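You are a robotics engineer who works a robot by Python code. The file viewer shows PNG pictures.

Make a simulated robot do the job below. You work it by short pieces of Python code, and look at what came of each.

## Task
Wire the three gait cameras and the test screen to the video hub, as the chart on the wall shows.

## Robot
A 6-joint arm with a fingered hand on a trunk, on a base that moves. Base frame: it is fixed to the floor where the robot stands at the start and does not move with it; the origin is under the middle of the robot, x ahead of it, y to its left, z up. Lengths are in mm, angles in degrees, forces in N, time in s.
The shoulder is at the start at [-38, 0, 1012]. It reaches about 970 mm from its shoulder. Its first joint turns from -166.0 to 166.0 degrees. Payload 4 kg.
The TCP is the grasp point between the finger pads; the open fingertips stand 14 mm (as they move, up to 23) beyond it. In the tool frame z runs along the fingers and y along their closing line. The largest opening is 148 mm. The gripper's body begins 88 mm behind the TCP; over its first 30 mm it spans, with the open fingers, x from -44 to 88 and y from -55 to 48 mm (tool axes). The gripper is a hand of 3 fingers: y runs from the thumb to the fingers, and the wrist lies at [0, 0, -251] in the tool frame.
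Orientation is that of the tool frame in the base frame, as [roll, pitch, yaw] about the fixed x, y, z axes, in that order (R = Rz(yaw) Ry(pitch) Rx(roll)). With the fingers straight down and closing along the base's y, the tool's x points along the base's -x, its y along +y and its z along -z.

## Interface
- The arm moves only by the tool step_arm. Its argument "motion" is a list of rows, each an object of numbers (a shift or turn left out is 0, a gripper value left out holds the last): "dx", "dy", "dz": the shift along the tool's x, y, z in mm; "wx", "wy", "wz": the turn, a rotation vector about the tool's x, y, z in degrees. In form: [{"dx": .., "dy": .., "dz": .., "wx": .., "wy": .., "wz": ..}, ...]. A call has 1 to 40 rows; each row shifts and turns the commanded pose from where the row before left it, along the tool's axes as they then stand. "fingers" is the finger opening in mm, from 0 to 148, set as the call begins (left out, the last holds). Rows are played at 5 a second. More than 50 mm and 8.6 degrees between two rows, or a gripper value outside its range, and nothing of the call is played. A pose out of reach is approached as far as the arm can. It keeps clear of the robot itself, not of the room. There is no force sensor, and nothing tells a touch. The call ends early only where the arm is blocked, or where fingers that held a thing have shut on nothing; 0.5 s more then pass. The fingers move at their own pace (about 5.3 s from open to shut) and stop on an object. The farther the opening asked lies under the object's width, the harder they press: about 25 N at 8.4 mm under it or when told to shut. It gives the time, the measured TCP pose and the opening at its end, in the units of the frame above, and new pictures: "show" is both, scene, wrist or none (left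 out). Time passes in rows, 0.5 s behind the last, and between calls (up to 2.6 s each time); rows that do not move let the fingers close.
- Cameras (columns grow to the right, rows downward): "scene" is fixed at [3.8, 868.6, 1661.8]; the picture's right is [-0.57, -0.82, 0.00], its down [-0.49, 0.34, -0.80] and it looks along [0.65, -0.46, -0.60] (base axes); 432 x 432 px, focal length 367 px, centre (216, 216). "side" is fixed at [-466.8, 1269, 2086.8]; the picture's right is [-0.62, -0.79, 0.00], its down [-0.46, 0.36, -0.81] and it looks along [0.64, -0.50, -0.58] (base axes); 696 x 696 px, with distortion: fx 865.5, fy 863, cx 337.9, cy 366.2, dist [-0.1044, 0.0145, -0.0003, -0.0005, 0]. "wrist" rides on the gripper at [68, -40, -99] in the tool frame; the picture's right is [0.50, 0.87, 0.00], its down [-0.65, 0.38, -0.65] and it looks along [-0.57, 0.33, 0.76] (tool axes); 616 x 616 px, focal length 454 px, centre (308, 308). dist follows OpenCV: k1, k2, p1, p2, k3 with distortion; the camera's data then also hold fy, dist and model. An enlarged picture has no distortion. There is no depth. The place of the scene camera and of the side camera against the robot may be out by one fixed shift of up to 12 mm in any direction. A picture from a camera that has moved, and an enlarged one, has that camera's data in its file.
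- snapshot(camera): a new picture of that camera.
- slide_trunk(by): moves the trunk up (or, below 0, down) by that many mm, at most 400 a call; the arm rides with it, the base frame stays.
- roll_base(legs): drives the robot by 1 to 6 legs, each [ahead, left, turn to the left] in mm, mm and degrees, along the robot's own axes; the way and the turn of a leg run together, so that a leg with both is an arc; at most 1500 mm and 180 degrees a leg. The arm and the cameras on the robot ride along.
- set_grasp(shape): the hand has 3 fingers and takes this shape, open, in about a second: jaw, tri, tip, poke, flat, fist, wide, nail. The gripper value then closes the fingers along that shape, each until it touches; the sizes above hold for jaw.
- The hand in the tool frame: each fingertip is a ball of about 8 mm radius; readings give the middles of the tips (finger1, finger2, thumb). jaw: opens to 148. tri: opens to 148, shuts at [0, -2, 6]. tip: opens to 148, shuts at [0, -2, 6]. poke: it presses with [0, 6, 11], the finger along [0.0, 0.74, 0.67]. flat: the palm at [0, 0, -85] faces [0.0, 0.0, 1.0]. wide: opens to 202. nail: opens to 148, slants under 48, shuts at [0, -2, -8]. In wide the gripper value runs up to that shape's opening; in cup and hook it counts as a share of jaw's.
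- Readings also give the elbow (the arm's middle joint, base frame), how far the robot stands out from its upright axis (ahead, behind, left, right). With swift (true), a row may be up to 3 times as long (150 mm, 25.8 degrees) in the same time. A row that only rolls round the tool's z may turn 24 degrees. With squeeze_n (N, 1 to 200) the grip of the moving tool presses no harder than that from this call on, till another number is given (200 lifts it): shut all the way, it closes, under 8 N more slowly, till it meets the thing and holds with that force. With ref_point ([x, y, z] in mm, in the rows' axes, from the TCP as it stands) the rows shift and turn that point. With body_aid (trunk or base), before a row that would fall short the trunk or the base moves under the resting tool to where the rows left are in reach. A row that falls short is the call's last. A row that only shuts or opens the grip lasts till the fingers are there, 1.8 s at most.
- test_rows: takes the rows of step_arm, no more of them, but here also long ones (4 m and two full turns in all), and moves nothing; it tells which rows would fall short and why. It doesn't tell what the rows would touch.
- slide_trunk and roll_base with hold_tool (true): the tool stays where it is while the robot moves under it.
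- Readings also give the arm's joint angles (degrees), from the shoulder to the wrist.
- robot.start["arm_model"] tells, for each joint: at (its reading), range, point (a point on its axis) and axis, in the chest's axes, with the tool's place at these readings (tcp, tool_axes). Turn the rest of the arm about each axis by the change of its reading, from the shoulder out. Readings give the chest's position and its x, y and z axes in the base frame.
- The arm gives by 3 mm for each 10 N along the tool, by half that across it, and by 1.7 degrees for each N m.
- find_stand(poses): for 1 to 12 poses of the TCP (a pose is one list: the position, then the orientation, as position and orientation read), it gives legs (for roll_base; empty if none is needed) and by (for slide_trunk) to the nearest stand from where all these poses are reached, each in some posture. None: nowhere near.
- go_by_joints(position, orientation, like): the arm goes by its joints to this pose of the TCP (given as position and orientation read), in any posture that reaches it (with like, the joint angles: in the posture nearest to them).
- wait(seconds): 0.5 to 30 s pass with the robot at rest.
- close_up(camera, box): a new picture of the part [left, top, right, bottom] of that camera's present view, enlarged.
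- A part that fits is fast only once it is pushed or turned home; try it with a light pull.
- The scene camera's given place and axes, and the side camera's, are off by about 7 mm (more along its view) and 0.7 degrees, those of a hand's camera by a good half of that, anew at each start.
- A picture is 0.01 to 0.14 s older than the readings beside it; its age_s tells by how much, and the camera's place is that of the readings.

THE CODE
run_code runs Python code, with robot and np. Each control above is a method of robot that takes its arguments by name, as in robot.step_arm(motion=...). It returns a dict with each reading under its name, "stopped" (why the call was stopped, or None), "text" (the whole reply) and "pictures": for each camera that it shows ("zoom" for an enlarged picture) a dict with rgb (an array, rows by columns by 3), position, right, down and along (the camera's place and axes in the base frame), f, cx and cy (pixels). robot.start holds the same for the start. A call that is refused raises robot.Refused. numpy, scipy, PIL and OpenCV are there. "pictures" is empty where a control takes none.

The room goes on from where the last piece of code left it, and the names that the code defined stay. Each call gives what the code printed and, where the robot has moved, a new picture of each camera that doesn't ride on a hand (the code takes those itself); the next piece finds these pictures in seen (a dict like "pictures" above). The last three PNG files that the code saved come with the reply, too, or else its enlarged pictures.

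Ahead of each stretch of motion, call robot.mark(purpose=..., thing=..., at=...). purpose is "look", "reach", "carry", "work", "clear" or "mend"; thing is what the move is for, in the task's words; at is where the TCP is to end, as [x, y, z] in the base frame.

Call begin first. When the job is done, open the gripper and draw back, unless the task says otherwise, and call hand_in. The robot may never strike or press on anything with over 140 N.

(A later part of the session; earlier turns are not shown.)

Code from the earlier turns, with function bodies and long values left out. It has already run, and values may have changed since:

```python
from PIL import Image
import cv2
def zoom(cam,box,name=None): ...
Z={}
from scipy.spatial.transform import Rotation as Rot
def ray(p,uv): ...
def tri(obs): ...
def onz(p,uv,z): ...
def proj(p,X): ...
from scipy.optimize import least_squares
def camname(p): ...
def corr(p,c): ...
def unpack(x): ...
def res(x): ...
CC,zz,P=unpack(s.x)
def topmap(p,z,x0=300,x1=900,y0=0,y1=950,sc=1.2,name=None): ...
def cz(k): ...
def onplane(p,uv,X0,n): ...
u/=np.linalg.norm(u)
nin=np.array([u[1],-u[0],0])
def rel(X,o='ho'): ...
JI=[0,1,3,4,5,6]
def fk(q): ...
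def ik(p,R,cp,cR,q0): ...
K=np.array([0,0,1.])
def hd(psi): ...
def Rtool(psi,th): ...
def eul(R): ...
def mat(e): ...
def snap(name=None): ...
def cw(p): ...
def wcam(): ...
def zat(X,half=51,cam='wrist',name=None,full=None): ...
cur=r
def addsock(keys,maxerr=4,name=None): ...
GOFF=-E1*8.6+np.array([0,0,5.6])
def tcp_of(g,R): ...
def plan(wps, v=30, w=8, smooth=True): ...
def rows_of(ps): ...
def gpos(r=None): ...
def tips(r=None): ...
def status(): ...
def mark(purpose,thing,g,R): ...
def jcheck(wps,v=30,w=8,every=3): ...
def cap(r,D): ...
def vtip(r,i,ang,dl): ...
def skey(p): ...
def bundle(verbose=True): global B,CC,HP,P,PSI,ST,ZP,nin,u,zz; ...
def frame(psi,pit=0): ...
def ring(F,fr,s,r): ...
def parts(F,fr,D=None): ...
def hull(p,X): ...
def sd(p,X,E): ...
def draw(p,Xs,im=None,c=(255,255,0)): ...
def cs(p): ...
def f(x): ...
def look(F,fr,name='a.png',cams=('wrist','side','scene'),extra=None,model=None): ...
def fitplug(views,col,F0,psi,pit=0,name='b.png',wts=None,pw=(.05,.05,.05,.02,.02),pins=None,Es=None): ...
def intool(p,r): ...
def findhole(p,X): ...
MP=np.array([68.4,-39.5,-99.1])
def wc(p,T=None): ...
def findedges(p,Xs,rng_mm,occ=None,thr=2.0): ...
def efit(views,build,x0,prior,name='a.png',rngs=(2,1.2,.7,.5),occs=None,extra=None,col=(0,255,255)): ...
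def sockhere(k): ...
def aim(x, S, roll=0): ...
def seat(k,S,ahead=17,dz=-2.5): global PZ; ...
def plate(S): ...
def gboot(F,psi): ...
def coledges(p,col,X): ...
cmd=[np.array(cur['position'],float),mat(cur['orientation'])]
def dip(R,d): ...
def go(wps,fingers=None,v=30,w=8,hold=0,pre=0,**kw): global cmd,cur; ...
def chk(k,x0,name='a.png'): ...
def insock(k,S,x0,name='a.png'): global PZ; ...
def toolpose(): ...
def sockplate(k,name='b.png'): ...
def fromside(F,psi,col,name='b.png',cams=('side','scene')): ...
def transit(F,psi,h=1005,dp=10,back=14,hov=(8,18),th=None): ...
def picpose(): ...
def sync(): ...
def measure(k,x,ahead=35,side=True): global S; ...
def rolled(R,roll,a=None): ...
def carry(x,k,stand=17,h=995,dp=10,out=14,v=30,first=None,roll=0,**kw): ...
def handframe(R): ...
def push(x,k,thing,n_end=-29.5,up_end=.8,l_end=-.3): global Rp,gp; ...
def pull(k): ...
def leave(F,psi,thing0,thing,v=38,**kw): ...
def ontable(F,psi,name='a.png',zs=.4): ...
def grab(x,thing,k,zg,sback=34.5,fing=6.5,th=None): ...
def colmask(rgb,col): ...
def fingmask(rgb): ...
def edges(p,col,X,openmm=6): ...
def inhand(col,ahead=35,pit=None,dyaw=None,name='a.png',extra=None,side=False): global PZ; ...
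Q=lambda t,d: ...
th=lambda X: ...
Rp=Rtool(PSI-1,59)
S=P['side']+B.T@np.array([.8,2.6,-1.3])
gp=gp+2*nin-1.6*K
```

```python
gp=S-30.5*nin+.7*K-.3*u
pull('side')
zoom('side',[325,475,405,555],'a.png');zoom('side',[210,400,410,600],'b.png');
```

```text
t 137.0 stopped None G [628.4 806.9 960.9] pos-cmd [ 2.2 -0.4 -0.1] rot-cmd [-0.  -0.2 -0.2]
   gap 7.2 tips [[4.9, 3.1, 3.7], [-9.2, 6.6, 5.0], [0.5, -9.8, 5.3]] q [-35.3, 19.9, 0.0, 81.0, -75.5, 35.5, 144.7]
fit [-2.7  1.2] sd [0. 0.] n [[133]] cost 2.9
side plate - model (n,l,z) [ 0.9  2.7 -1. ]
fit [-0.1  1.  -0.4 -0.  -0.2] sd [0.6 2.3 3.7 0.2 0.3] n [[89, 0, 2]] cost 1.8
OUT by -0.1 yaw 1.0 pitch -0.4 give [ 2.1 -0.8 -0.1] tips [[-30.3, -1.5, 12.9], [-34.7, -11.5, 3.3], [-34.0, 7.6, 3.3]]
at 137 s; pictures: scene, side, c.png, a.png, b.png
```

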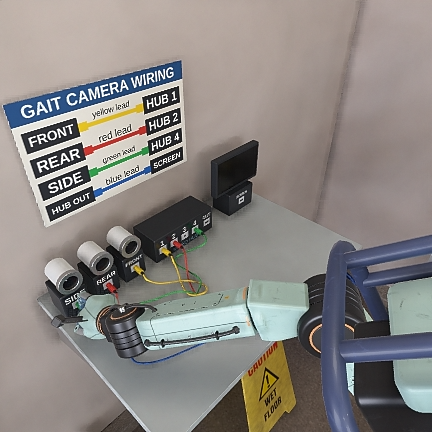

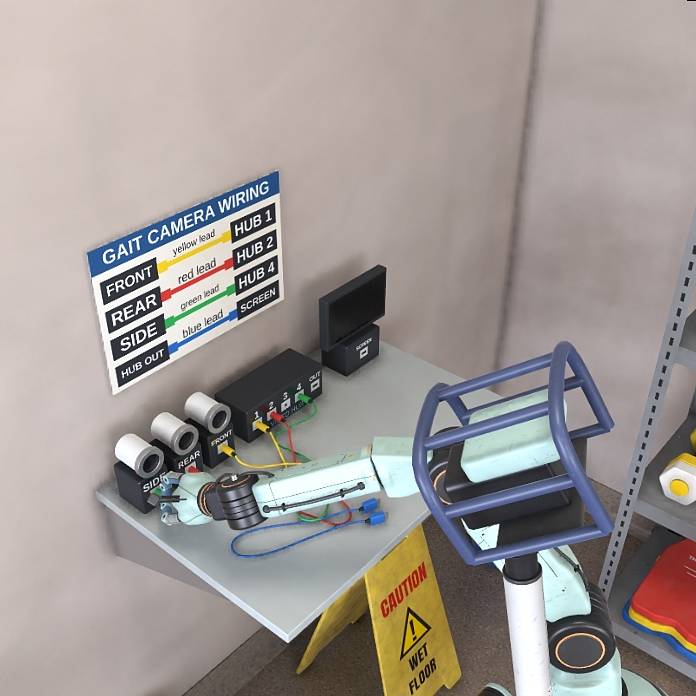

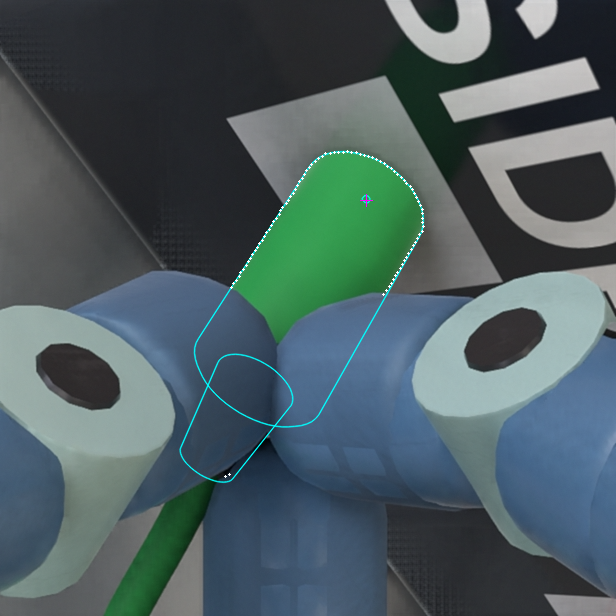

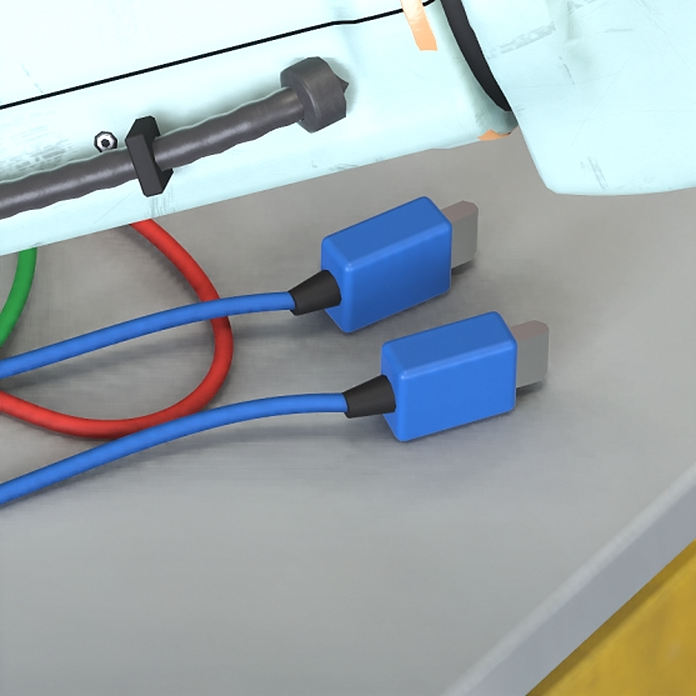

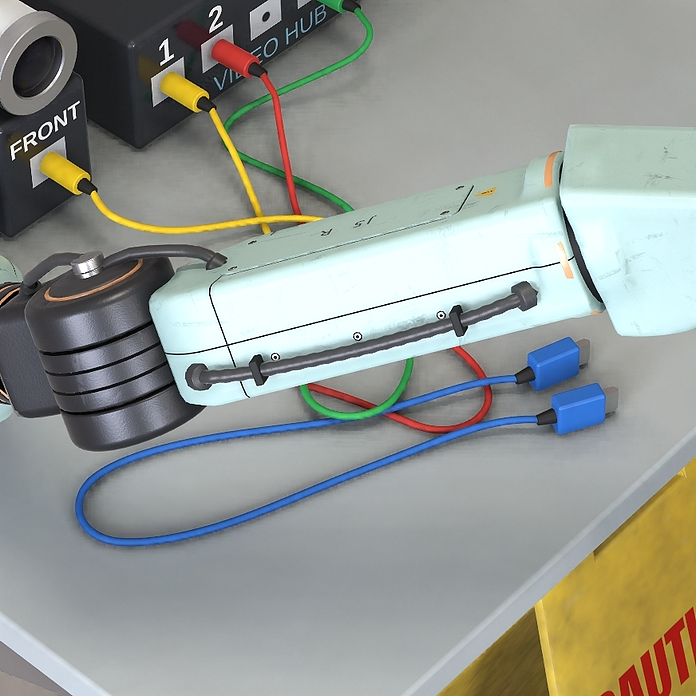

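```python
BD=dict(L=27.5,W=21.5,T=12.,tw=14.,tt=4.6,tl=9.5,rr=1.3)
def frame3(psi,pit,roll):
    a,l,up=frame(psi,pit);c,s=np.cos(np.radians(roll)),np.sin(np.radians(roll));return a,c*l+s*up,c*up-s*l
_s=np.array([[i,j,k] for i in(-1,0,1) for j in(-1,0,1) for k in(-1,0,1) if (i,j,k)!=(0,0,0)],float);_s/=np.linalg.norm(_s,axis=1)[:,None]
def bparts(F,fr,D=None):
    D=D or BD;M=np.array(fr);r=D['rr']
    c=np.array([[-D['L']/2+i*(D['L']/2-r),j*(D['W']/2-r),k*(D['T']/2-r)] for i in(-1,1) for j in(-1,1) for k in(-1,1)])
    body=F+(c[:,None]+r*_s[None]).reshape(-1,3)@M
    tg=F+np.array([[s_,j*(D['tw']/2-m),k*(D['tt']/2-m)] for s_,m in((0,0),(max(D['tl']-1.8,.1),0),(D['tl'],1.)) for j in(-1,1) for k in(-1,1)])@M
    boot=np.vstack([ring(F,fr,-D['L'],4.2),ring(F,fr,-D['L']-10.3,2.9)])
    return body,tg,boot
bb=lambda x,D=None:bparts(x[:3],frame3(*x[3:6]),D)
vs=[cs(Z['w1_blue']),cs(Z['side_b']),cs(Z['scene_b'])];keys=['L','W','T','tw','tt','tl'];no=[np.zeros(p['rgb'].shape[:2],np.uint8) for p in vs]
x0=np.r_[P['b1r']+37.8*hd(-107.5),-107.5,0,90,[BD[k] for k in keys]]
xb=efit(vs,lambda x:bb(x,dict(BD,**dict(zip(keys,x[6:])))),x0,lambda x:[x[4]/.5,(x[5]-90)/.5],name='a.png',occs=no,col=(255,255,0),rngs=(2,1.2,.8,.6))
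BD.update(zip(keys,xb[6:]));print(BD)
p=cs(zoom('side',[345,485,400,540]));ZB=xb[2]
B1=efit([p],bb,np.r_[onz(cs(seen['side']),(361.5,509.5),ZB)*0+[419,484,ZB],-100,0,90],lambda x:[(x[2]-ZB)/.05,x[4]/.2,(x[5]-90)/.2],name='b.png',occs=[no[1]],col=(255,255,0),rngs=(5,3,2,1.2,.8))
B2=efit([p],bb,np.r_[P['b2r']+37.8*hd(-107),-107,0,90],lambda x:[(x[2]-ZB)/.05,x[4]/.2,(x[5]-90)/.2],name='c.png',occs=[no[1]],col=(255,255,0),rngs=(4,3,2,1.2,.8))
cp=np.array(cur['chest position']);cR=np.array(cur['chest axes']).T
for nme,b_,dl in(('b1',B1,17),('b2',B2,-17)):
    for t_ in(45,50,56):
        R_=Rtool(b_[3],t_);g_=b_[:3]-22*hd(b_[3])+dl*np.cross(K,hd(b_[3]));g_[2]=930
        print(nme,t_,*ik(tcp_of(g_,R_),R_,cp,cR,np.array([-20,10,90,140,-105,20])))
```

```text
fit [ 412.8  489.   934.  -107.2   -0.1   89.6   27.6   20.    11.9   14.4    4.2    9. ] sd [0.  0.1 0.1 0.1 0.2 0.3 0.1 0.1 0.1 0.3 0.2 0.1] n [[168, 43, 50], [157, 58, 47], [158, 56, 49]] cost 44.1
{'L': np.float64(27.55935567222292), 'W': np.float64(20.0333509886108), 'T': np.float64(11.90997305928826), 'tw': np.float64(14.370590628231453), 'tt': np.float64(4.169774656821336), 'tl': np.float64(9.04452752035927), 'rr': 1.3}
fit [422.2 480.2 934.  -94.1   0.   90. ] sd [0.1 0.1 0.  0.4 0.2 0.2] n [[30, 13, 12]] cost 9.5
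fit [ 375.6  500.1  934.  -106.5   -0.    90. ] sd [0.1 0.1 0.  0.2 0.2 0.2] n [[158, 57, 43]] cost 6.3
b1 45 [-24.2  13.6  86.5 141.2 -99.   15. ] 1.6972716380025783e-12
b1 50 [ -25.4   15.9   85.8  138.3 -102.2   16.3] 3.928215840391958e-13
b1 56 [ -26.7   18.6   85.   134.9 -106.    17.6] 2.066797852468782e-13
b2 45 [ -28.8   10.8   91.5  150.3 -105.1   30.4] 2.3123724756596507e-13
b2 50 [ -29.7   13.6   90.1  148.4 -108.7   31.1] 2.1958388438003887e-13
b2 56 [ -30.5   16.8   88.7  146.1 -112.8   31.8] 2.3469772814099386e-13
at 137 s; pictures: a.png, b.png, c.png
```

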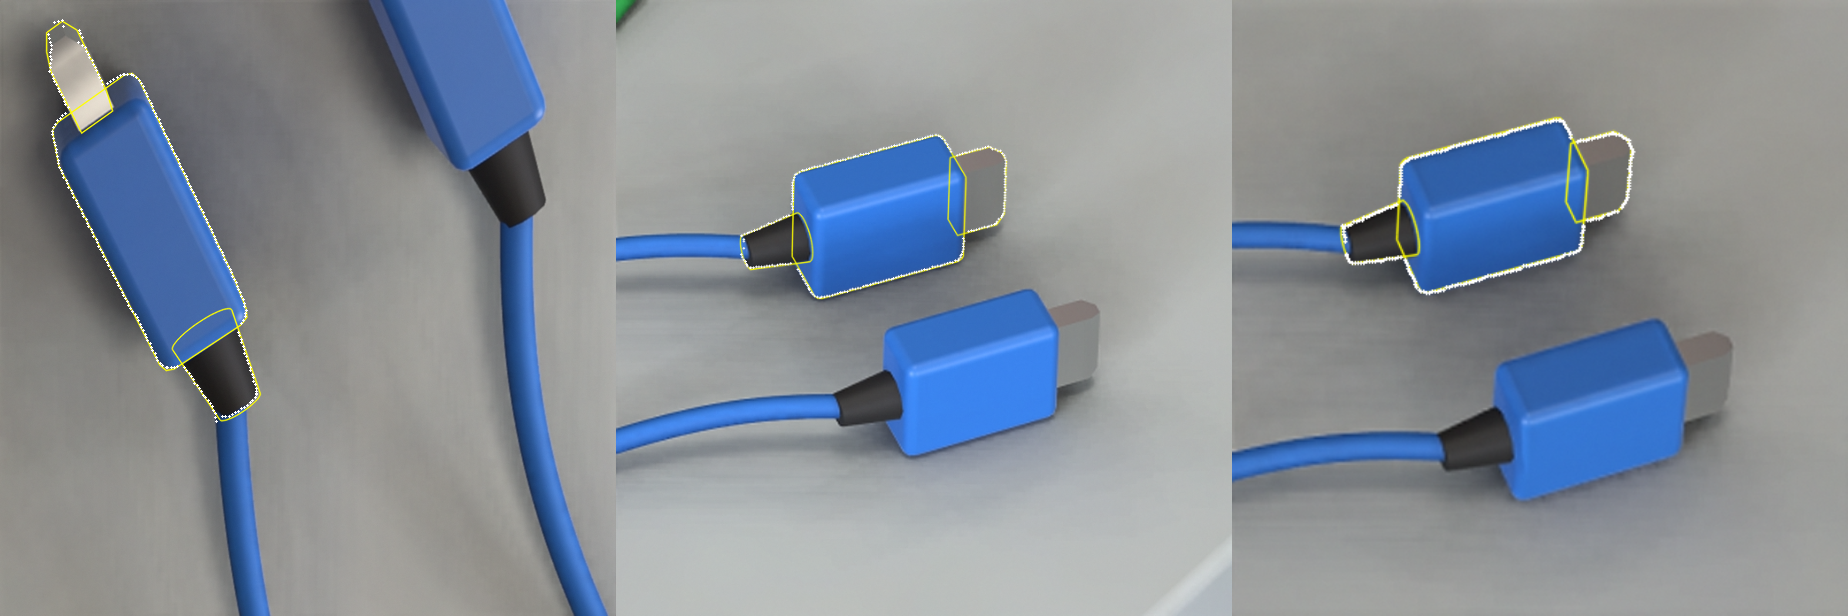

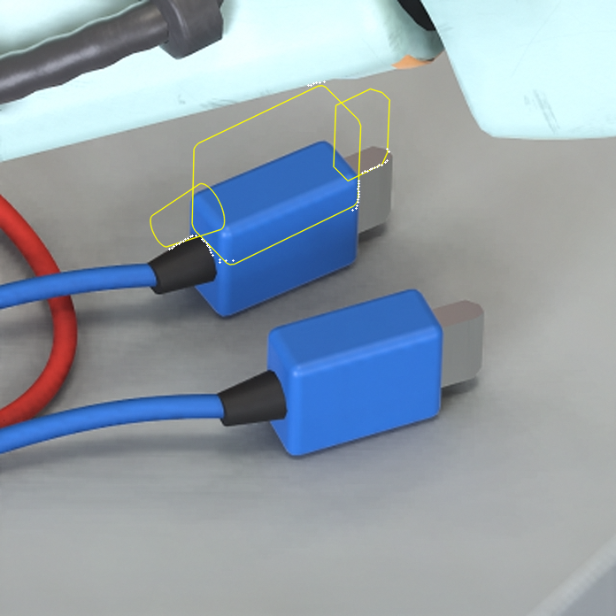

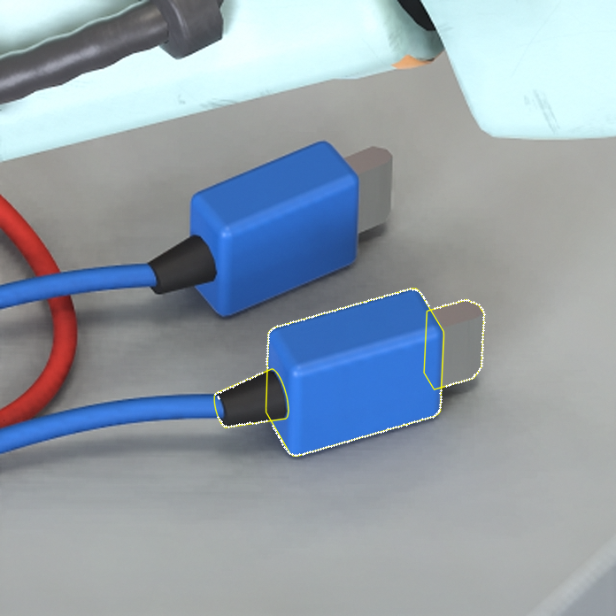

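```python
B1=efit([p],bb,np.r_[[411,489,ZB],-97,0,90],lambda x:[(x[2]-ZB)/.05,x[4]/.2,(x[5]-90)/.2],name='b.png',occs=[no[1]],col=(255,255,0),rngs=(3,2,1.2,.8))
fr=np.array(frame(B1[3]));print('b2 in b1 frame',fr@(B2[:3]-B1[:3]),fr@(B2[:3]-27.5*hd(B2[3])-B1[:3]))
def chest(): return np.array(cur['chest position']),Rot.from_matrix(np.array(cur['chest axes']).T).as_matrix()
def fkw(q):
    cp,cR=chest();a,b=fk(q);return cp+cR@a,Rot.from_matrix(cR@b).as_matrix()
from scipy.interpolate import PchipInterpolator
def jpath(gs,R1,qguess,n,ts=None,wmid=None):
    # grip point along a spline through gs, wrist joints blended evenly
    cp,cR=chest();q0,_=ik(cmd[0],cmd[1],cp,cR,np.array(cur['joint angles'])[JI]);q1,e=ik(tcp_of(gs[-1],R1),R1,cp,cR,np.array(qguess,float));assert e<.5
    G=np.array([cmd[0]+cmd[1]@GOFF]+list(gs),float)
    if ts is None: d=np.r_[0,np.cumsum(np.linalg.norm(np.diff(G,axis=0),axis=1))];ts=d/d[-1]
    sp=PchipInterpolator(ts,G);wp=PchipInterpolator([0]+[t for t,_ in wmid or []]+[1],[q0[3:]]+[w for _,w in wmid or []]+[q1[3:]])
    wt=np.ones(n);wt[[0,-1]]=.35;wt[[1,-2]]=.7;q=q0.copy();ps=[];qs=[]
    for t in np.minimum(np.cumsum(wt)/wt.sum(),1):
        w=wp(t)
        def f(a):
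            p_,R_=fkw(np.r_[a,w]);return p_+R_@GOFF-sp(t)
        q=np.r_[least_squares(f,q[:3]).x,w];ps.append(fkw(q));qs.append(q)
    ps[-1]=(tcp_of(gs[-1],R1),R1)
    return ps,qs
def show(ps,qs,every=2):
    rows=rows_of(ps)
    for i,((a,b),q,r) in enumerate(zip(ps,qs,rows)):
        if i%every==0 or i==len(ps)-1:
            a0,l,up=handframe(b)
            print(i,'G',a+b@GOFF,'wrist',a-251*b[:,2],'cam z %.0f'%(a+b@MP)[2],'yaw %.0f tilt %.0f roll %.0f'%(np.degrees(np.arctan2(a0[1],a0[0])),np.degrees(np.arccos(-b[2,2])),np.degrees(np.arcsin(l[2]))),q)
    print('max step',max(np.linalg.norm([r['dx'],r['dy'],r['dz']]) for r in rows),max(np.linalg.norm([r['wx'],r['wy'],r['wz']]) for r in rows))
    print(robot.test_rows(motion=rows)['text'])
ZT=922.3;GB=34.;LAT=(GB/2+7.6)*.866;THB=52
def gfinger(X,psi,side,th=THB):
    # grip point for a side fingertip (side -1 right, +1 left) at X, with the fingers at GB
    e=np.cos(np.radians(th))*hd(psi)+np.sin(np.radians(th))*K
    return np.array(X,float)-side*LAT*np.cross(K,hd(psi))+((GB/2+7.6)/2-8.6)*e
def bpt(b,a,l,z): 
    X=b[:3]+a*hd(b[3])+l*np.cross(K,hd(b[3]));X[2]=ZT+z;return X
B1w=B1.copy();B1w[:3]+=1.0*u
Rb=Rtool(B1[3],THB);gb=gfinger(bpt(B1w,-20,-16,42),B1[3],-1);g0=cmd[0]+cmd[1]@GOFF
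ps,qs=jpath([g0-14*nin+[0,0,24],[575,720,1060],[520,560,1080],[450,505,1020],gb],Rb,[-25,15,85,138,-102,16],30,ts=[0,.07,.3,.62,.87,1])
show(ps,qs)
```

```text
fit [411.7 488.7 934.  -97.7  -0.1  90. ] sd [0.1 0.1 0.  0.2 0.2 0.2] n [[156, 54, 39]] cost 6.0
b2 in b1 frame [ -6.4 -37.4  -0. ] [-33.6 -33.1  -0. ]
0 G [623.6 807.1 965.3] wrist [ 414.7  762.2 1107.7] cam z 1063 yaw 11 tilt 58 roll 2 [-34.8  18.4  82.1 -73.1  33.4 143.5]
2 G [611.9 804.3 986. ] wrist [ 417.1  726.1 1133.9] cam z 1095 yaw 14 tilt 57 roll 11 [-31.9  13.6  84.8 -60.1  24.7 135.8]
4 G [ 599.8  788.5 1013. ] wrist [ 414.3  677.5 1151.5] cam z 1128 yaw 17 tilt 59 roll 21 [-27.7   7.7  90.2 -44.8  14.3 126.7]
6 G [ 588.6  758.9 1039.9] wrist [ 401.3  627.4 1156.3] cam z 1155 yaw 16 tilt 65 roll 30 [-23.3   1.5  97.8 -29.5   4.  117.6]
8 G [ 577.2  725.8 1058.2] wrist [ 379.4  588.5 1147.1] cam z 1168 yaw 12 tilt 71 roll 37 [-19.9  -3.9 106.2 -14.2  -6.4 108.5]
10 G [ 565.7  692.6 1065.9] wrist [ 352.   564.8 1128.6] cam z 1169 yaw 6 tilt 77 roll 43 [-18.5  -8.  114.5   1.  -16.7  99.4]
12 G [ 554.4  653.1 1072.1] wrist [ 322.1  551.2 1111.7] cam z 1168 yaw -3 tilt 82 roll 48 [-18.7 -11.6 121.8  16.3 -27.   90.3]
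14 G [ 542.8  612.9 1076.7] wrist [ 295.1  549.4 1100.2] cam z 1167 yaw -14 tilt 86 roll 51 [-20.9 -14.1 127.   31.6 -37.4  81.3]
16 G [ 529.9  577.9 1079.4] wrist [ 274.4  559.5 1096.6] cam z 1168 yaw -25 tilt 87 roll 53 [-24.9 -15.4 129.4  46.9 -47.7  72.2]
18 G [ 514.9  553.2 1079.2] wrist [ 260.8  581.3 1102.6] cam z 1170 yaw -36 tilt 86 roll 54 [-30.5 -15.3 128.7  62.2 -58.   63.1]
20 G [ 495.6  531.6 1067.9] wrist [ 254.8  608.2 1113.2] cam z 1167 yaw -46 tilt 81 roll 51 [-35.6 -13.8 125.7  77.4 -68.4  54. ]
22 G [ 474.2  514.1 1047.7] wrist [ 264.6  640.1 1125.8] cam z 1157 yaw -57 tilt 74 roll 44 [-38.7 -10.1 119.8  92.7 -78.7  44.9]
24 G [ 453.7  505.3 1024.5] wrist [ 299.6  676.1 1138.5] cam z 1141 yaw -69 tilt 65 roll 33 [-38.6  -3.6 109.8 108.  -89.   35.9]
26 G [435.9 505.1 999.4] wrist [ 362.3  702.8 1145.7] cam z 1115 yaw -83 tilt 57 roll 19 [-34.7   4.8  96.5 123.3 -99.4  26.8]
28 G [421.9 506.1 973. ] wrist [ 430.8  704.2 1136.1] cam z 1079 yaw -95 tilt 52 roll 3 [ -28.8   12.8   85.3  136.3 -108.1   19.1]
29 G [419.2 506.5 967.2] wrist [ 445.6  701.7 1132. ] cam z 1070 yaw -98 tilt 52 roll -0 [ -27.4   14.5   83.1  138.9 -109.9   17.5]
max step 21.603850355488575 11.250170280684612
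every row is in reach
fingertips at the last pose, as now bent (base frame): [[419.0, 500.0, 979.0], [410.0, 507.0, 970.0], [428.0, 504.0, 970.0]]
at 137 s; pictures: scene, side, b.png
```

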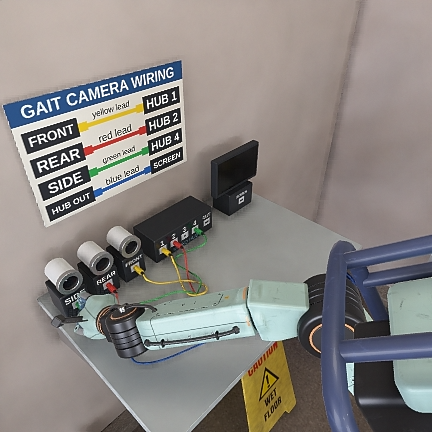

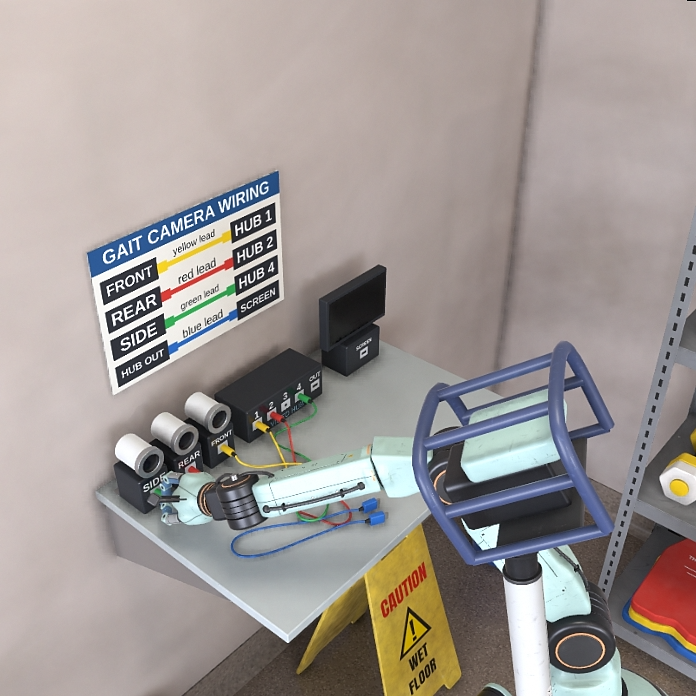

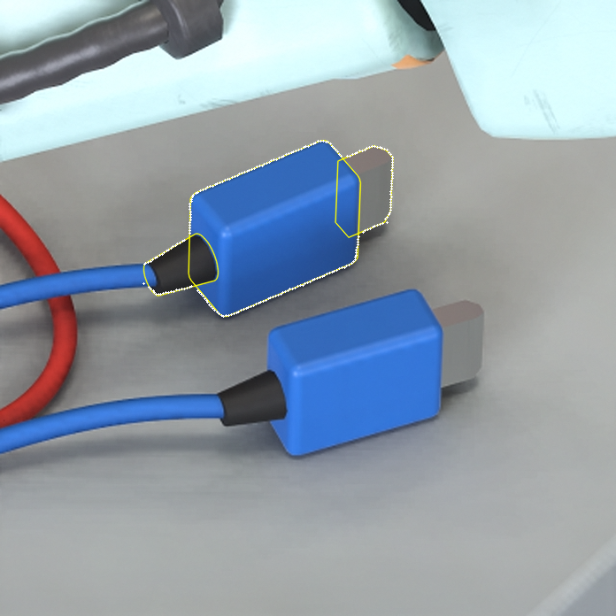

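```python
ps,qs=jpath([g0-14*nin+[0,0,24],[590,700,1025],[545,570,1030],[455,510,1000],gb],Rb,[-25,15,85,138,-102,16],28,ts=[0,.08,.33,.6,.87,1],wmid=[(.08,[-62,27,133]),(.4,[55,0,0]),(.68,[118,-50,-28])])
show(ps,qs)
```

```text
0 G [623.6 807.1 965.5] wrist [ 413.7  763.4 1106.8] cam z 1062 yaw 11 tilt 59 roll 1 [-34.9  18.5  82.2 -73.9  33.8 143.6]
2 G [612.6 804.6 984.7] wrist [ 415.   734.7 1132.9] cam z 1089 yaw 15 tilt 57 roll 6 [-32.8  14.4  84.  -62.3  27.1 133.3]
4 G [ 604.8  786.9 1001.3] wrist [ 422.9  691.6 1155.3] cam z 1109 yaw 23 tilt 55 roll 7 [-28.5  10.   86.3 -39.8  20.6 107.7]
6 G [ 599.   750.6 1015.3] wrist [ 425.2  635.4 1165.1] cam z 1118 yaw 31 tilt 56 roll 4 [-22.5   4.8  91.6  -9.3  14.9  69.1]
8 G [ 592.4  710.2 1023.9] wrist [ 411.8  587.4 1159. ] cam z 1117 yaw 35 tilt 60 roll -1 [-17.5  -0.4  99.4  22.9   9.   30.1]
10 G [ 583.1  673.1 1026.7] wrist [ 385.7  562.3 1147.8] cam z 1114 yaw 30 tilt 64 roll -2 [-15.7  -5.  107.2  50.6   1.7   2.9]
12 G [ 571.6  631.9 1028.6] wrist [ 355.8  553.8 1143.5] cam z 1119 yaw 18 tilt 65 roll 3 [-16.6  -9.2 113.1  72.1  -8.6  -9.4]
14 G [ 557.9  593.6 1029.7] wrist [ 334.3  562.5 1152.1] cam z 1126 yaw 4 tilt 63 roll 6 [-20.  -11.7 114.8  92.2 -22.3 -19.4]
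16 G [ 541.5  565.4 1029.9] wrist [ 329.4  581.3 1173.7] cam z 1135 yaw -10 tilt 58 roll 8 [-23.8 -11.8 111.5 108.7 -37.5 -26. ]
18 G [ 518.2  542.7 1025.3] wrist [ 332.6  598.8 1193.6] cam z 1136 yaw -22 tilt 51 roll 7 [-26.4 -10.6 107.  119.2 -52.1 -27.9]
20 G [ 490.2  523.6 1016. ] wrist [ 343.3  615.9 1205.2] cam z 1130 yaw -36 tilt 44 roll 5 [-27.9  -8.1 102.3 126.6 -66.2 -24.3]
22 G [ 462.9  511.7 1004.1] wrist [ 367.3  637.3 1206.6] cam z 1117 yaw -54 tilt 40 roll 2 [-28.2  -3.3  96.2 132.9 -80.5 -15.4]
24 G [440.2 508.  989.3] wrist [ 403.5  666.2 1188.1] cam z 1098 yaw -76 tilt 41 roll -1 [-27.9   4.2  89.2 137.3 -95.   -1.5]
26 G [422.6 506.6 971.2] wrist [ 438.7  695.3 1144.5] cam z 1075 yaw -94 tilt 49 roll -1 [ -27.5   12.6   84.   138.9 -107.4   13.9]
27 G [419.2 506.5 967.2] wrist [ 445.6  701.7 1132. ] cam z 1070 yaw -98 tilt 52 roll -0 [ -27.4   14.5   83.1  138.9 -109.9   17.5]
max step 21.831694381545383 11.595937857108238
every row is in reach
fingertips at the last pose, as now bent (base frame): [[419.0, 499.0, 979.0], [410.0, 506.0, 970.0], [428.0, 504.0, 970.0]]
at 137 s; pictures: scene, side
```

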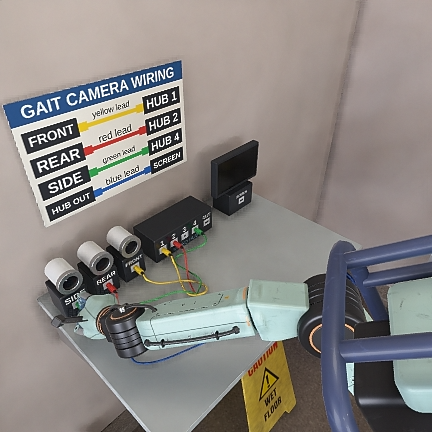

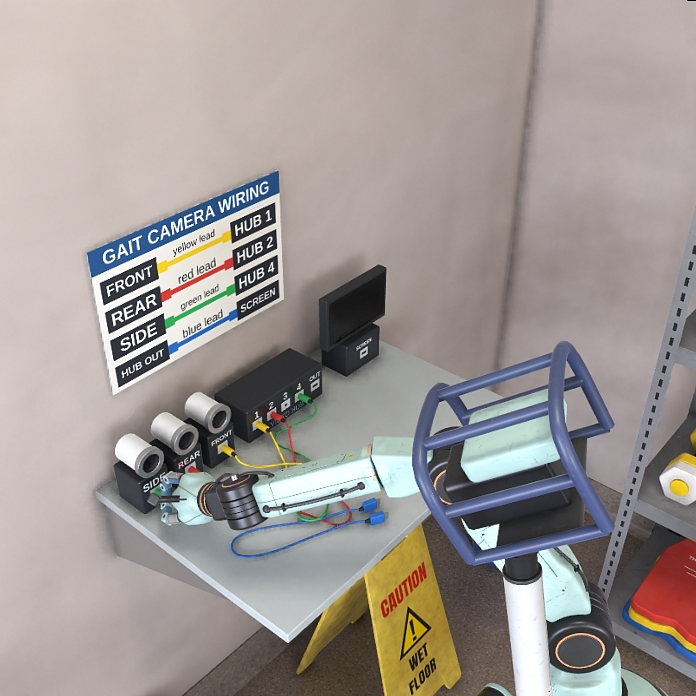

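```python
def run(ps,**kw):
    global cur,cmd
    rows=rows_of(ps);t=robot.test_rows(motion=rows)['text']
    if not t.startswith('every row'): raise RuntimeError(t)
    cur=robot.step_arm(motion=rows,**kw);cmd=list(ps[-1]);status()
    if cur['stopped'] or 'out of reach' in cur['text']:
        print(cur['text']);cmd=[np.array(cur['position'],float),mat(cur['orientation'])];raise RuntimeError('short')
ps,qs=jpath([g0-14*nin+[0,0,24],[590,700,1025],[545,570,1030],[455,510,1000],gb],Rb,[-25,15,85,138,-102,16],31,ts=[0,.07,.28,.52,.82,1],wmid=[(.07,[-62,27,133]),(.34,[55,0,0]),(.57,[118,-50,-28])])
m=max(np.linalg.norm([r['wx'],r['wy'],r['wz']]) for r in rows_of(ps));print(m);assert m<8.6
mark('clear','green lead plug in SIDE',g0-14*nin+[0,0,24],cmd[1]);go([],fingers=16,hold=1)
mark('reach','blue lead plug',gb-24*K,Rb)
run(ps+ps[-1:],fingers=GB)
snap('b.png');zoom('side',[345,470,425,550],'c.png');zoom('side',[130,370,350,590],'a.png');
```

```text
8.43794631206915
t 137.9 stopped None G [628.  807.  960.7] pos-cmd [ 1.8 -0.3 -0.3] rot-cmd [-0.1 -0.1 -0.1]
   gap 16.2 tips [[14.7, 8.5, 4.5], [-13.2, 8.1, 6.4], [0.2, -16.1, 6.0]] q [-35.3, 19.9, 0.0, 81.0, -75.4, 35.5, 144.7]
t 144.5 stopped None G [419.  507.  967.6] pos-cmd [-0.1  0.4  0.4] rot-cmd [-0.  -0.1 -0.2]
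   gap 34.3 tips [[22.1, 13.4, 6.9], [-21.7, 12.8, 6.1], [0.3, -24.8, 5.8]] q [-27.6, 14.7, 0.0, 82.6, 139.0, -110.3, 17.6]
at 145 s; pictures: scene, side, b.png, c.png, a.png
```

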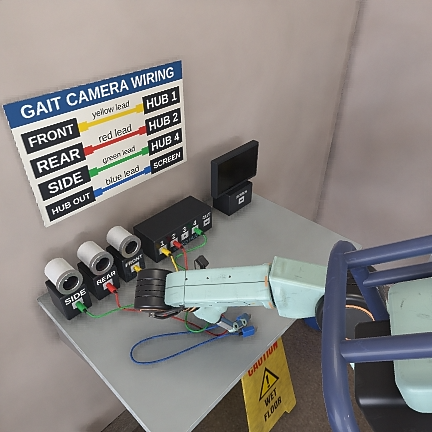

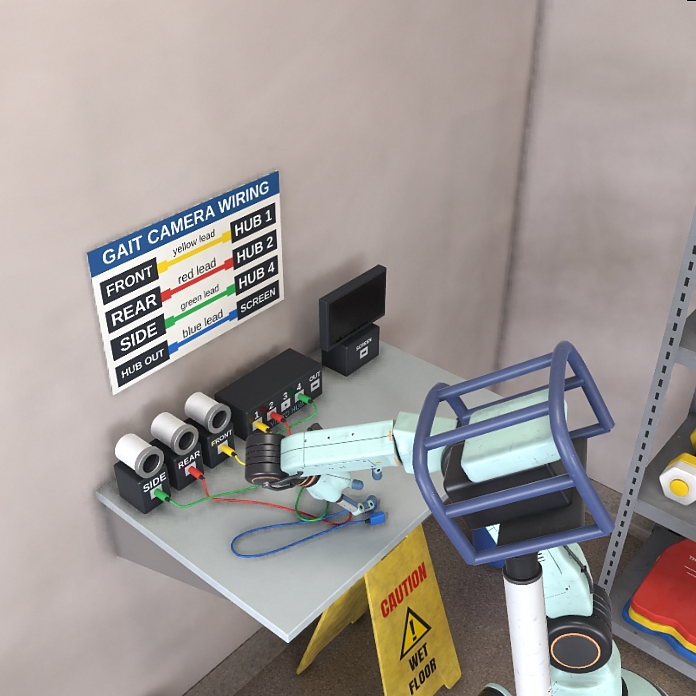

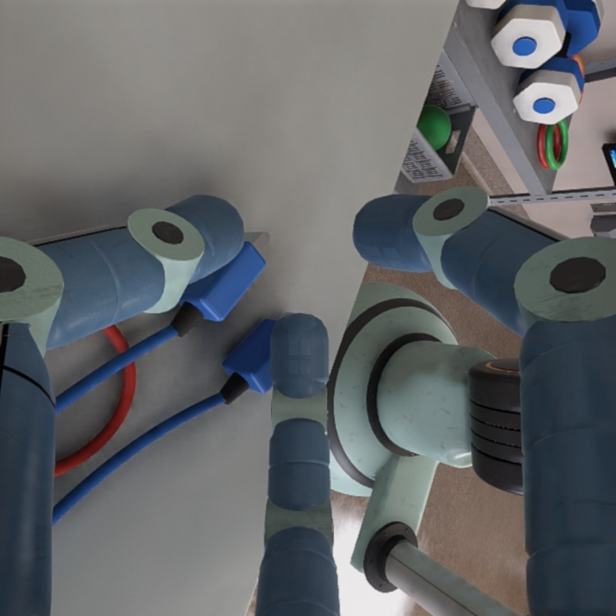

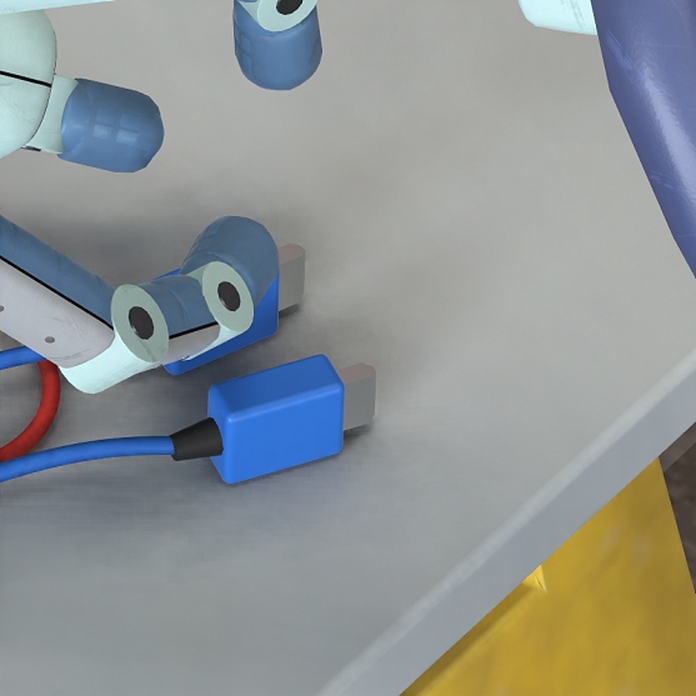

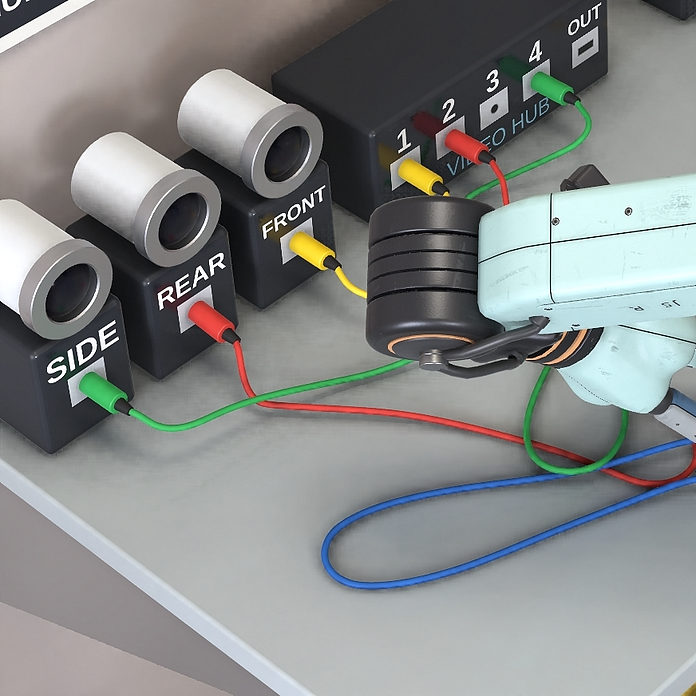

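```python
def fingmask(rgb):
    h=cv2.cvtColor(cv2.GaussianBlur(rgb,(0,0),1.2),cv2.COLOR_RGB2HSV).astype(int)
    f=(h[...,0]>97)&(h[...,0]<118)&(h[...,1]>60)&(h[...,1]<158)&(h[...,2]>24)
    f|=(h[...,0]>55)&(h[...,0]<95)&(h[...,1]>22)&(h[...,1]<80)&(h[...,2]>70)
    return cv2.morphologyEx(f.astype(np.uint8),cv2.MORPH_OPEN,np.ones((15,15)))
p=wc(zoom('wrist',[150,210,350,410]));Image.fromarray(np.hstack([p['rgb'],np.repeat(fingmask(p['rgb'])[...,None]*255,3,2)])).save('b.png')
ps_=cs(zoom('side',[345,485,400,540]))
xb=efit([p],bb,B1w,lambda x:[(x[2]-932.5)/3,x[4]/.3,(x[5]-90)/.3],name=None,rngs=(3,2,1.2,.8,.5))
B1w=efit([p],bb,xb,lambda x:[(x[2]-932.5)/.4,x[4]/.3,(x[5]-90)/.3],name='a.png',col=(255,255,0),rngs=(2,1.2,.8,.5))
```

```text
fit [412.6 490.2 931.6 -97.7  -0.   90. ] sd [0.2 0.2 0.4 0.2 0.3 0.3] n [[82, 38, 50]] cost 3.9
fit [413.  490.5 932.2 -97.8  -0.   90. ] sd [0.2 0.1 0.3 0.2 0.3 0.3] n [[84, 37, 50]] cost 5.0
at 145 s; pictures: b.png, a.png
```

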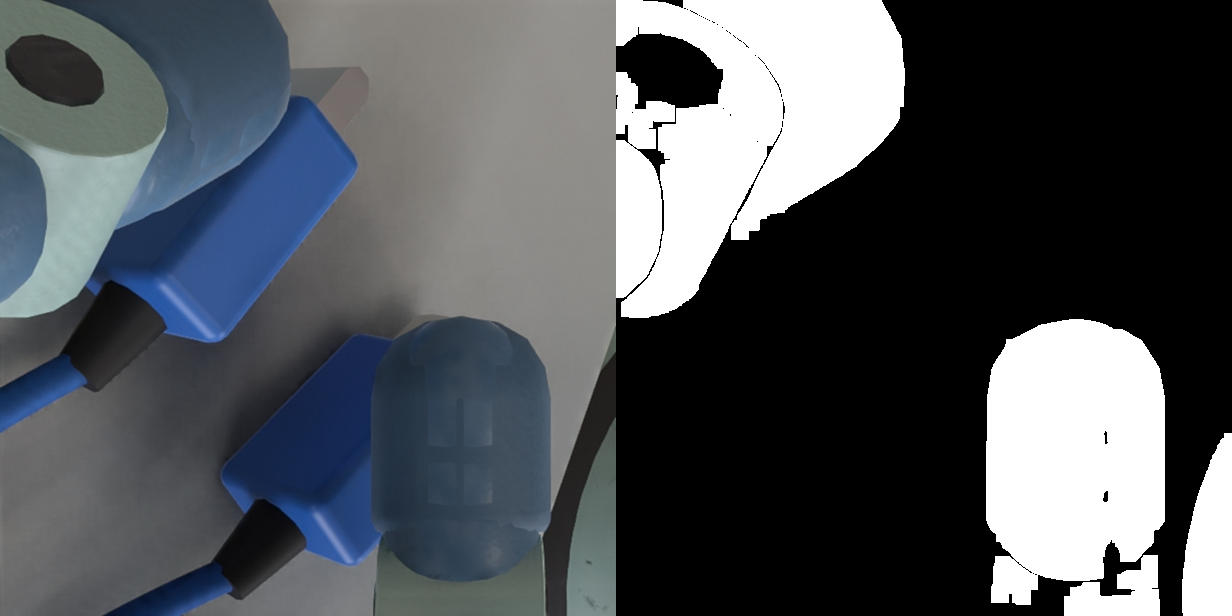

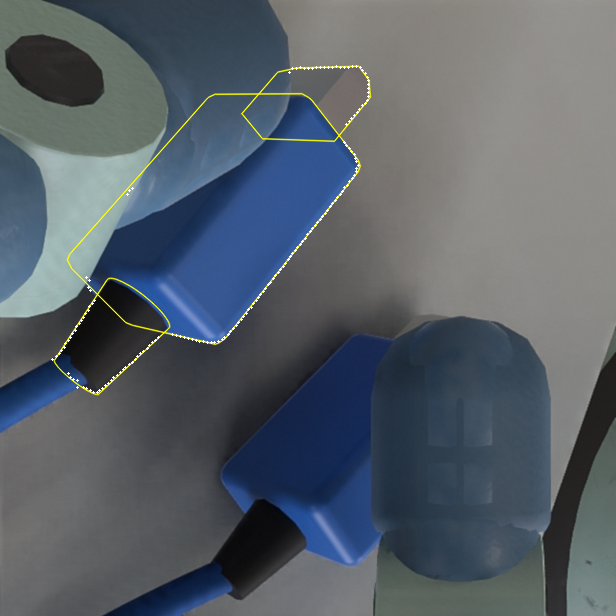

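```python
ZT=922.1;psi=B1w[3];Rt=Rtool(psi,43)
pts=[(-14.5,23.5),(-11.4,24.8),(-5,27.4),(1,28),(7,27.5)]
wps=[(gfinger(bpt(B1w,-17,l,z),psi,-1,43),Rt) for l,z in pts]
mark('work','blue lead plug, laid flat',*wps[-1])
ps=plan(wps[:1],v=7,w=4);c0=list(cmd);cmd=list(ps[-1]);ps+=plan(wps[1:],v=4.5);cmd=c0
run(ps+ps[-1:])
snap('b.png');zoom('side',[335,460,415,540],'c.png');
```

```text
t 146.9 stopped None G [444.2 502.4 950.6] pos-cmd [ 1.2  1.6 -1.5] rot-cmd [ 0.2  0.  -0.1]
   gap 34.3 tips [[22.1, 13.4, 6.9], [-21.7, 12.8, 6.1], [0.3, -24.8, 5.8]] q [-22.9, 13.8, 0.0, 81.2, 143.8, -102.7, 14.2]
at 147 s; pictures: scene, side, b.png, c.png
```

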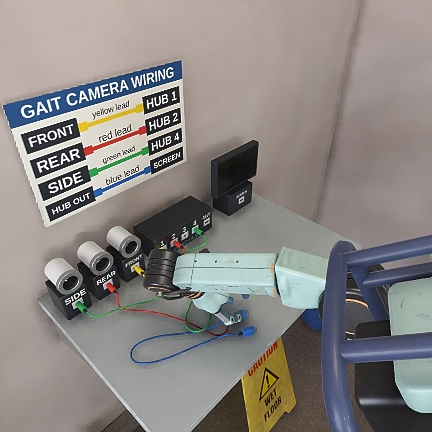

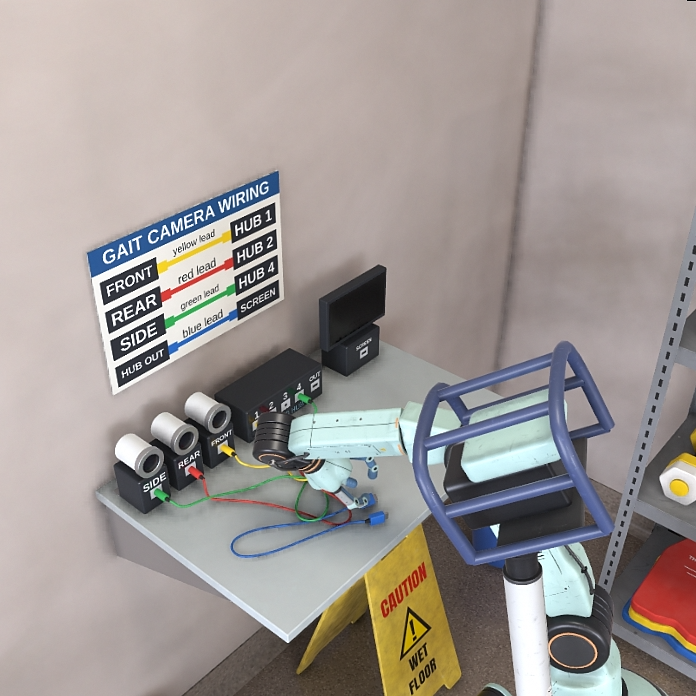

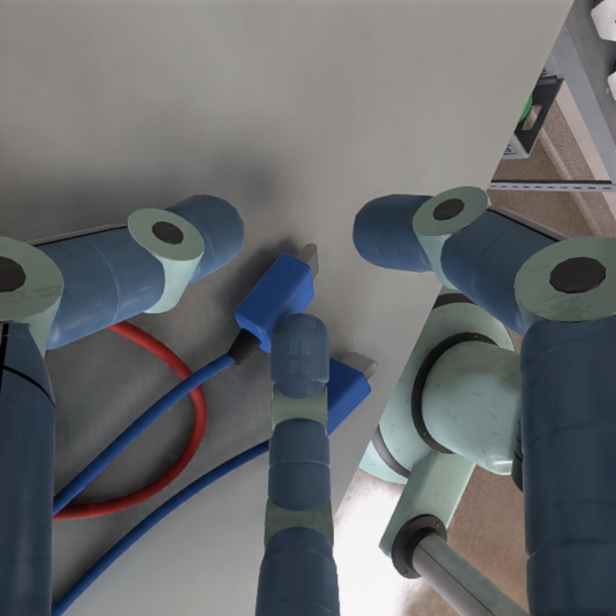

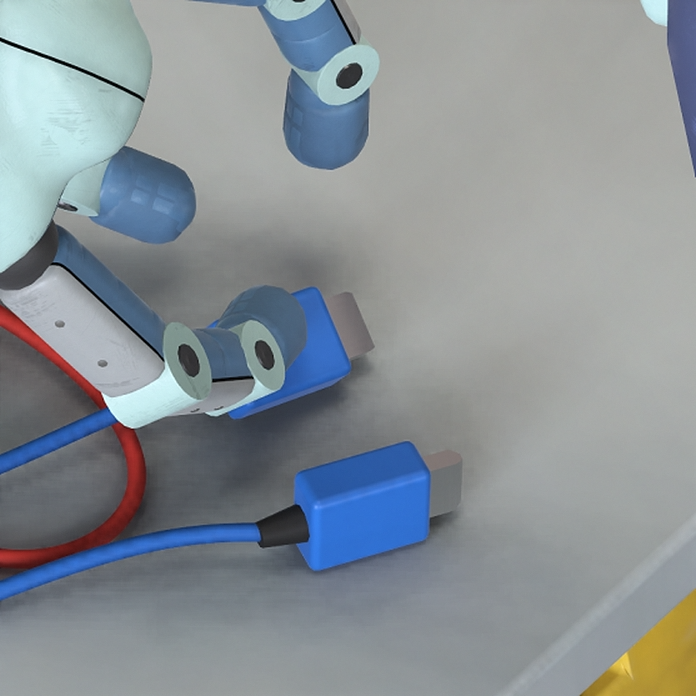

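```python
def sview(X,half=25,cam='side',off=None):
    p=cs(zat(X,half=half,cam=cam));p['position']=p['position']+(OFFB if off is None else off);return p
OFFB=B1w[:3]-B1[:3]
p=wc(zoom('wrist',[190,210,370,390]));p2=sview(bpt(B1w,-14,8,11))
x0=np.r_[bpt(B1w,0,9.5,11.2),psi,0,42]
xb=efit([p,p2],bb,x0,lambda x:[x[4]/2],name='a.png',col=(255,255,0),rngs=(4,3,2,1.2,.8,.5))
fr=np.array(frame(psi));print(fr@(xb[:3]-bpt(B1w,0,0,0)),(tips()-bpt(B1w,0,0,0))@fr.T, np.array(frame3(*xb[3:]))@(tips()[1]-xb[:3]))
```

```text
fit [425.4 487.5 931.9 -96.4  -4.8  32.5] sd [0.1 0.1 0.1 0.2 0.2 0.4] n [[103, 44, 53], [96, 52, 3]] cost 19.7
[ 1.3 12.7  9.8] [[ 10.1  28.7  51. ]
 [-18.5   7.4  25.6]
 [-18.5  50.9  26. ]] [-21.2   3.5  14.5]
at 147 s; pictures: a.png
```

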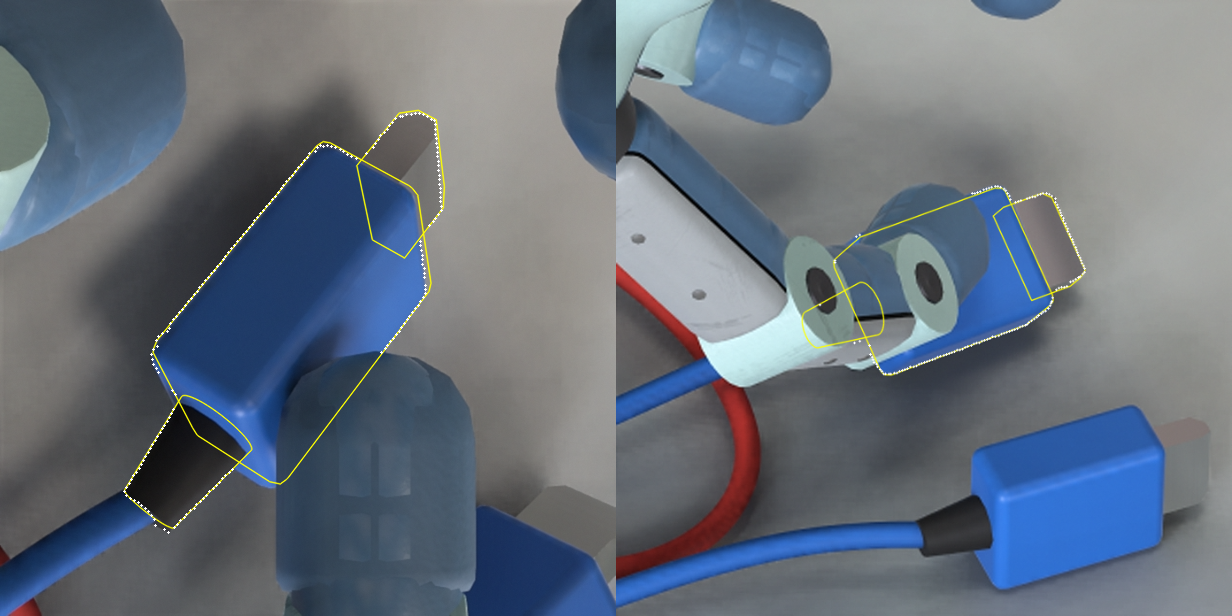

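```python
pts=[(13,23),(17,19.3)]
wps=[(gfinger(bpt(B1w,-17,l,z),psi,-1,43),Rt) for l,z in pts]
go(wps,v=4,hold=1)
zoom('wrist',[190,210,370,390],'b.png')
Rt2=Rtool(psi,48)
go([(gfinger(bpt(B1w,-18,12,23),psi,-1,45),Rtool(psi,45)),(gfinger(bpt(B1w,-20,2,24),psi,-1,48),Rt2)],v=6)
p=wc(zoom('wrist',[170,190,370,390],'a.png'));p2=sview(bpt(B1w,-14,14,8));Image.fromarray(p2['rgb']).save('c.png')
```

```text
t 148.4 stopped None G [454.1 499.5 942.5] pos-cmd [ 1.2  0.  -1.4] rot-cmd [ 0.2  0.1 -0.1]
   gap 34.4 tips [[22.1, 13.4, 6.9], [-19.8, 13.3, 6.3], [0.3, -24.8, 5.8]] q [-22.1, 15.1, 0.0, 80.4, 143.7, -101.9, 13.7]
t 149.8 stopped None G [439.9 504.6 948.3] pos-cmd [ 1.4 -0.1 -0.6] rot-cmd [ 0.  -0.1 -0.1]
   gap 34.4 tips [[22.1, 13.4, 6.9], [-23.8, 13.0, 6.4], [0.3, -24.8, 5.8]] q [-24.9, 15.8, 0.0, 81.5, 140.9, -105.6, 16.4]
at 150 s; pictures: scene, side, b.png, a.png, c.png
```

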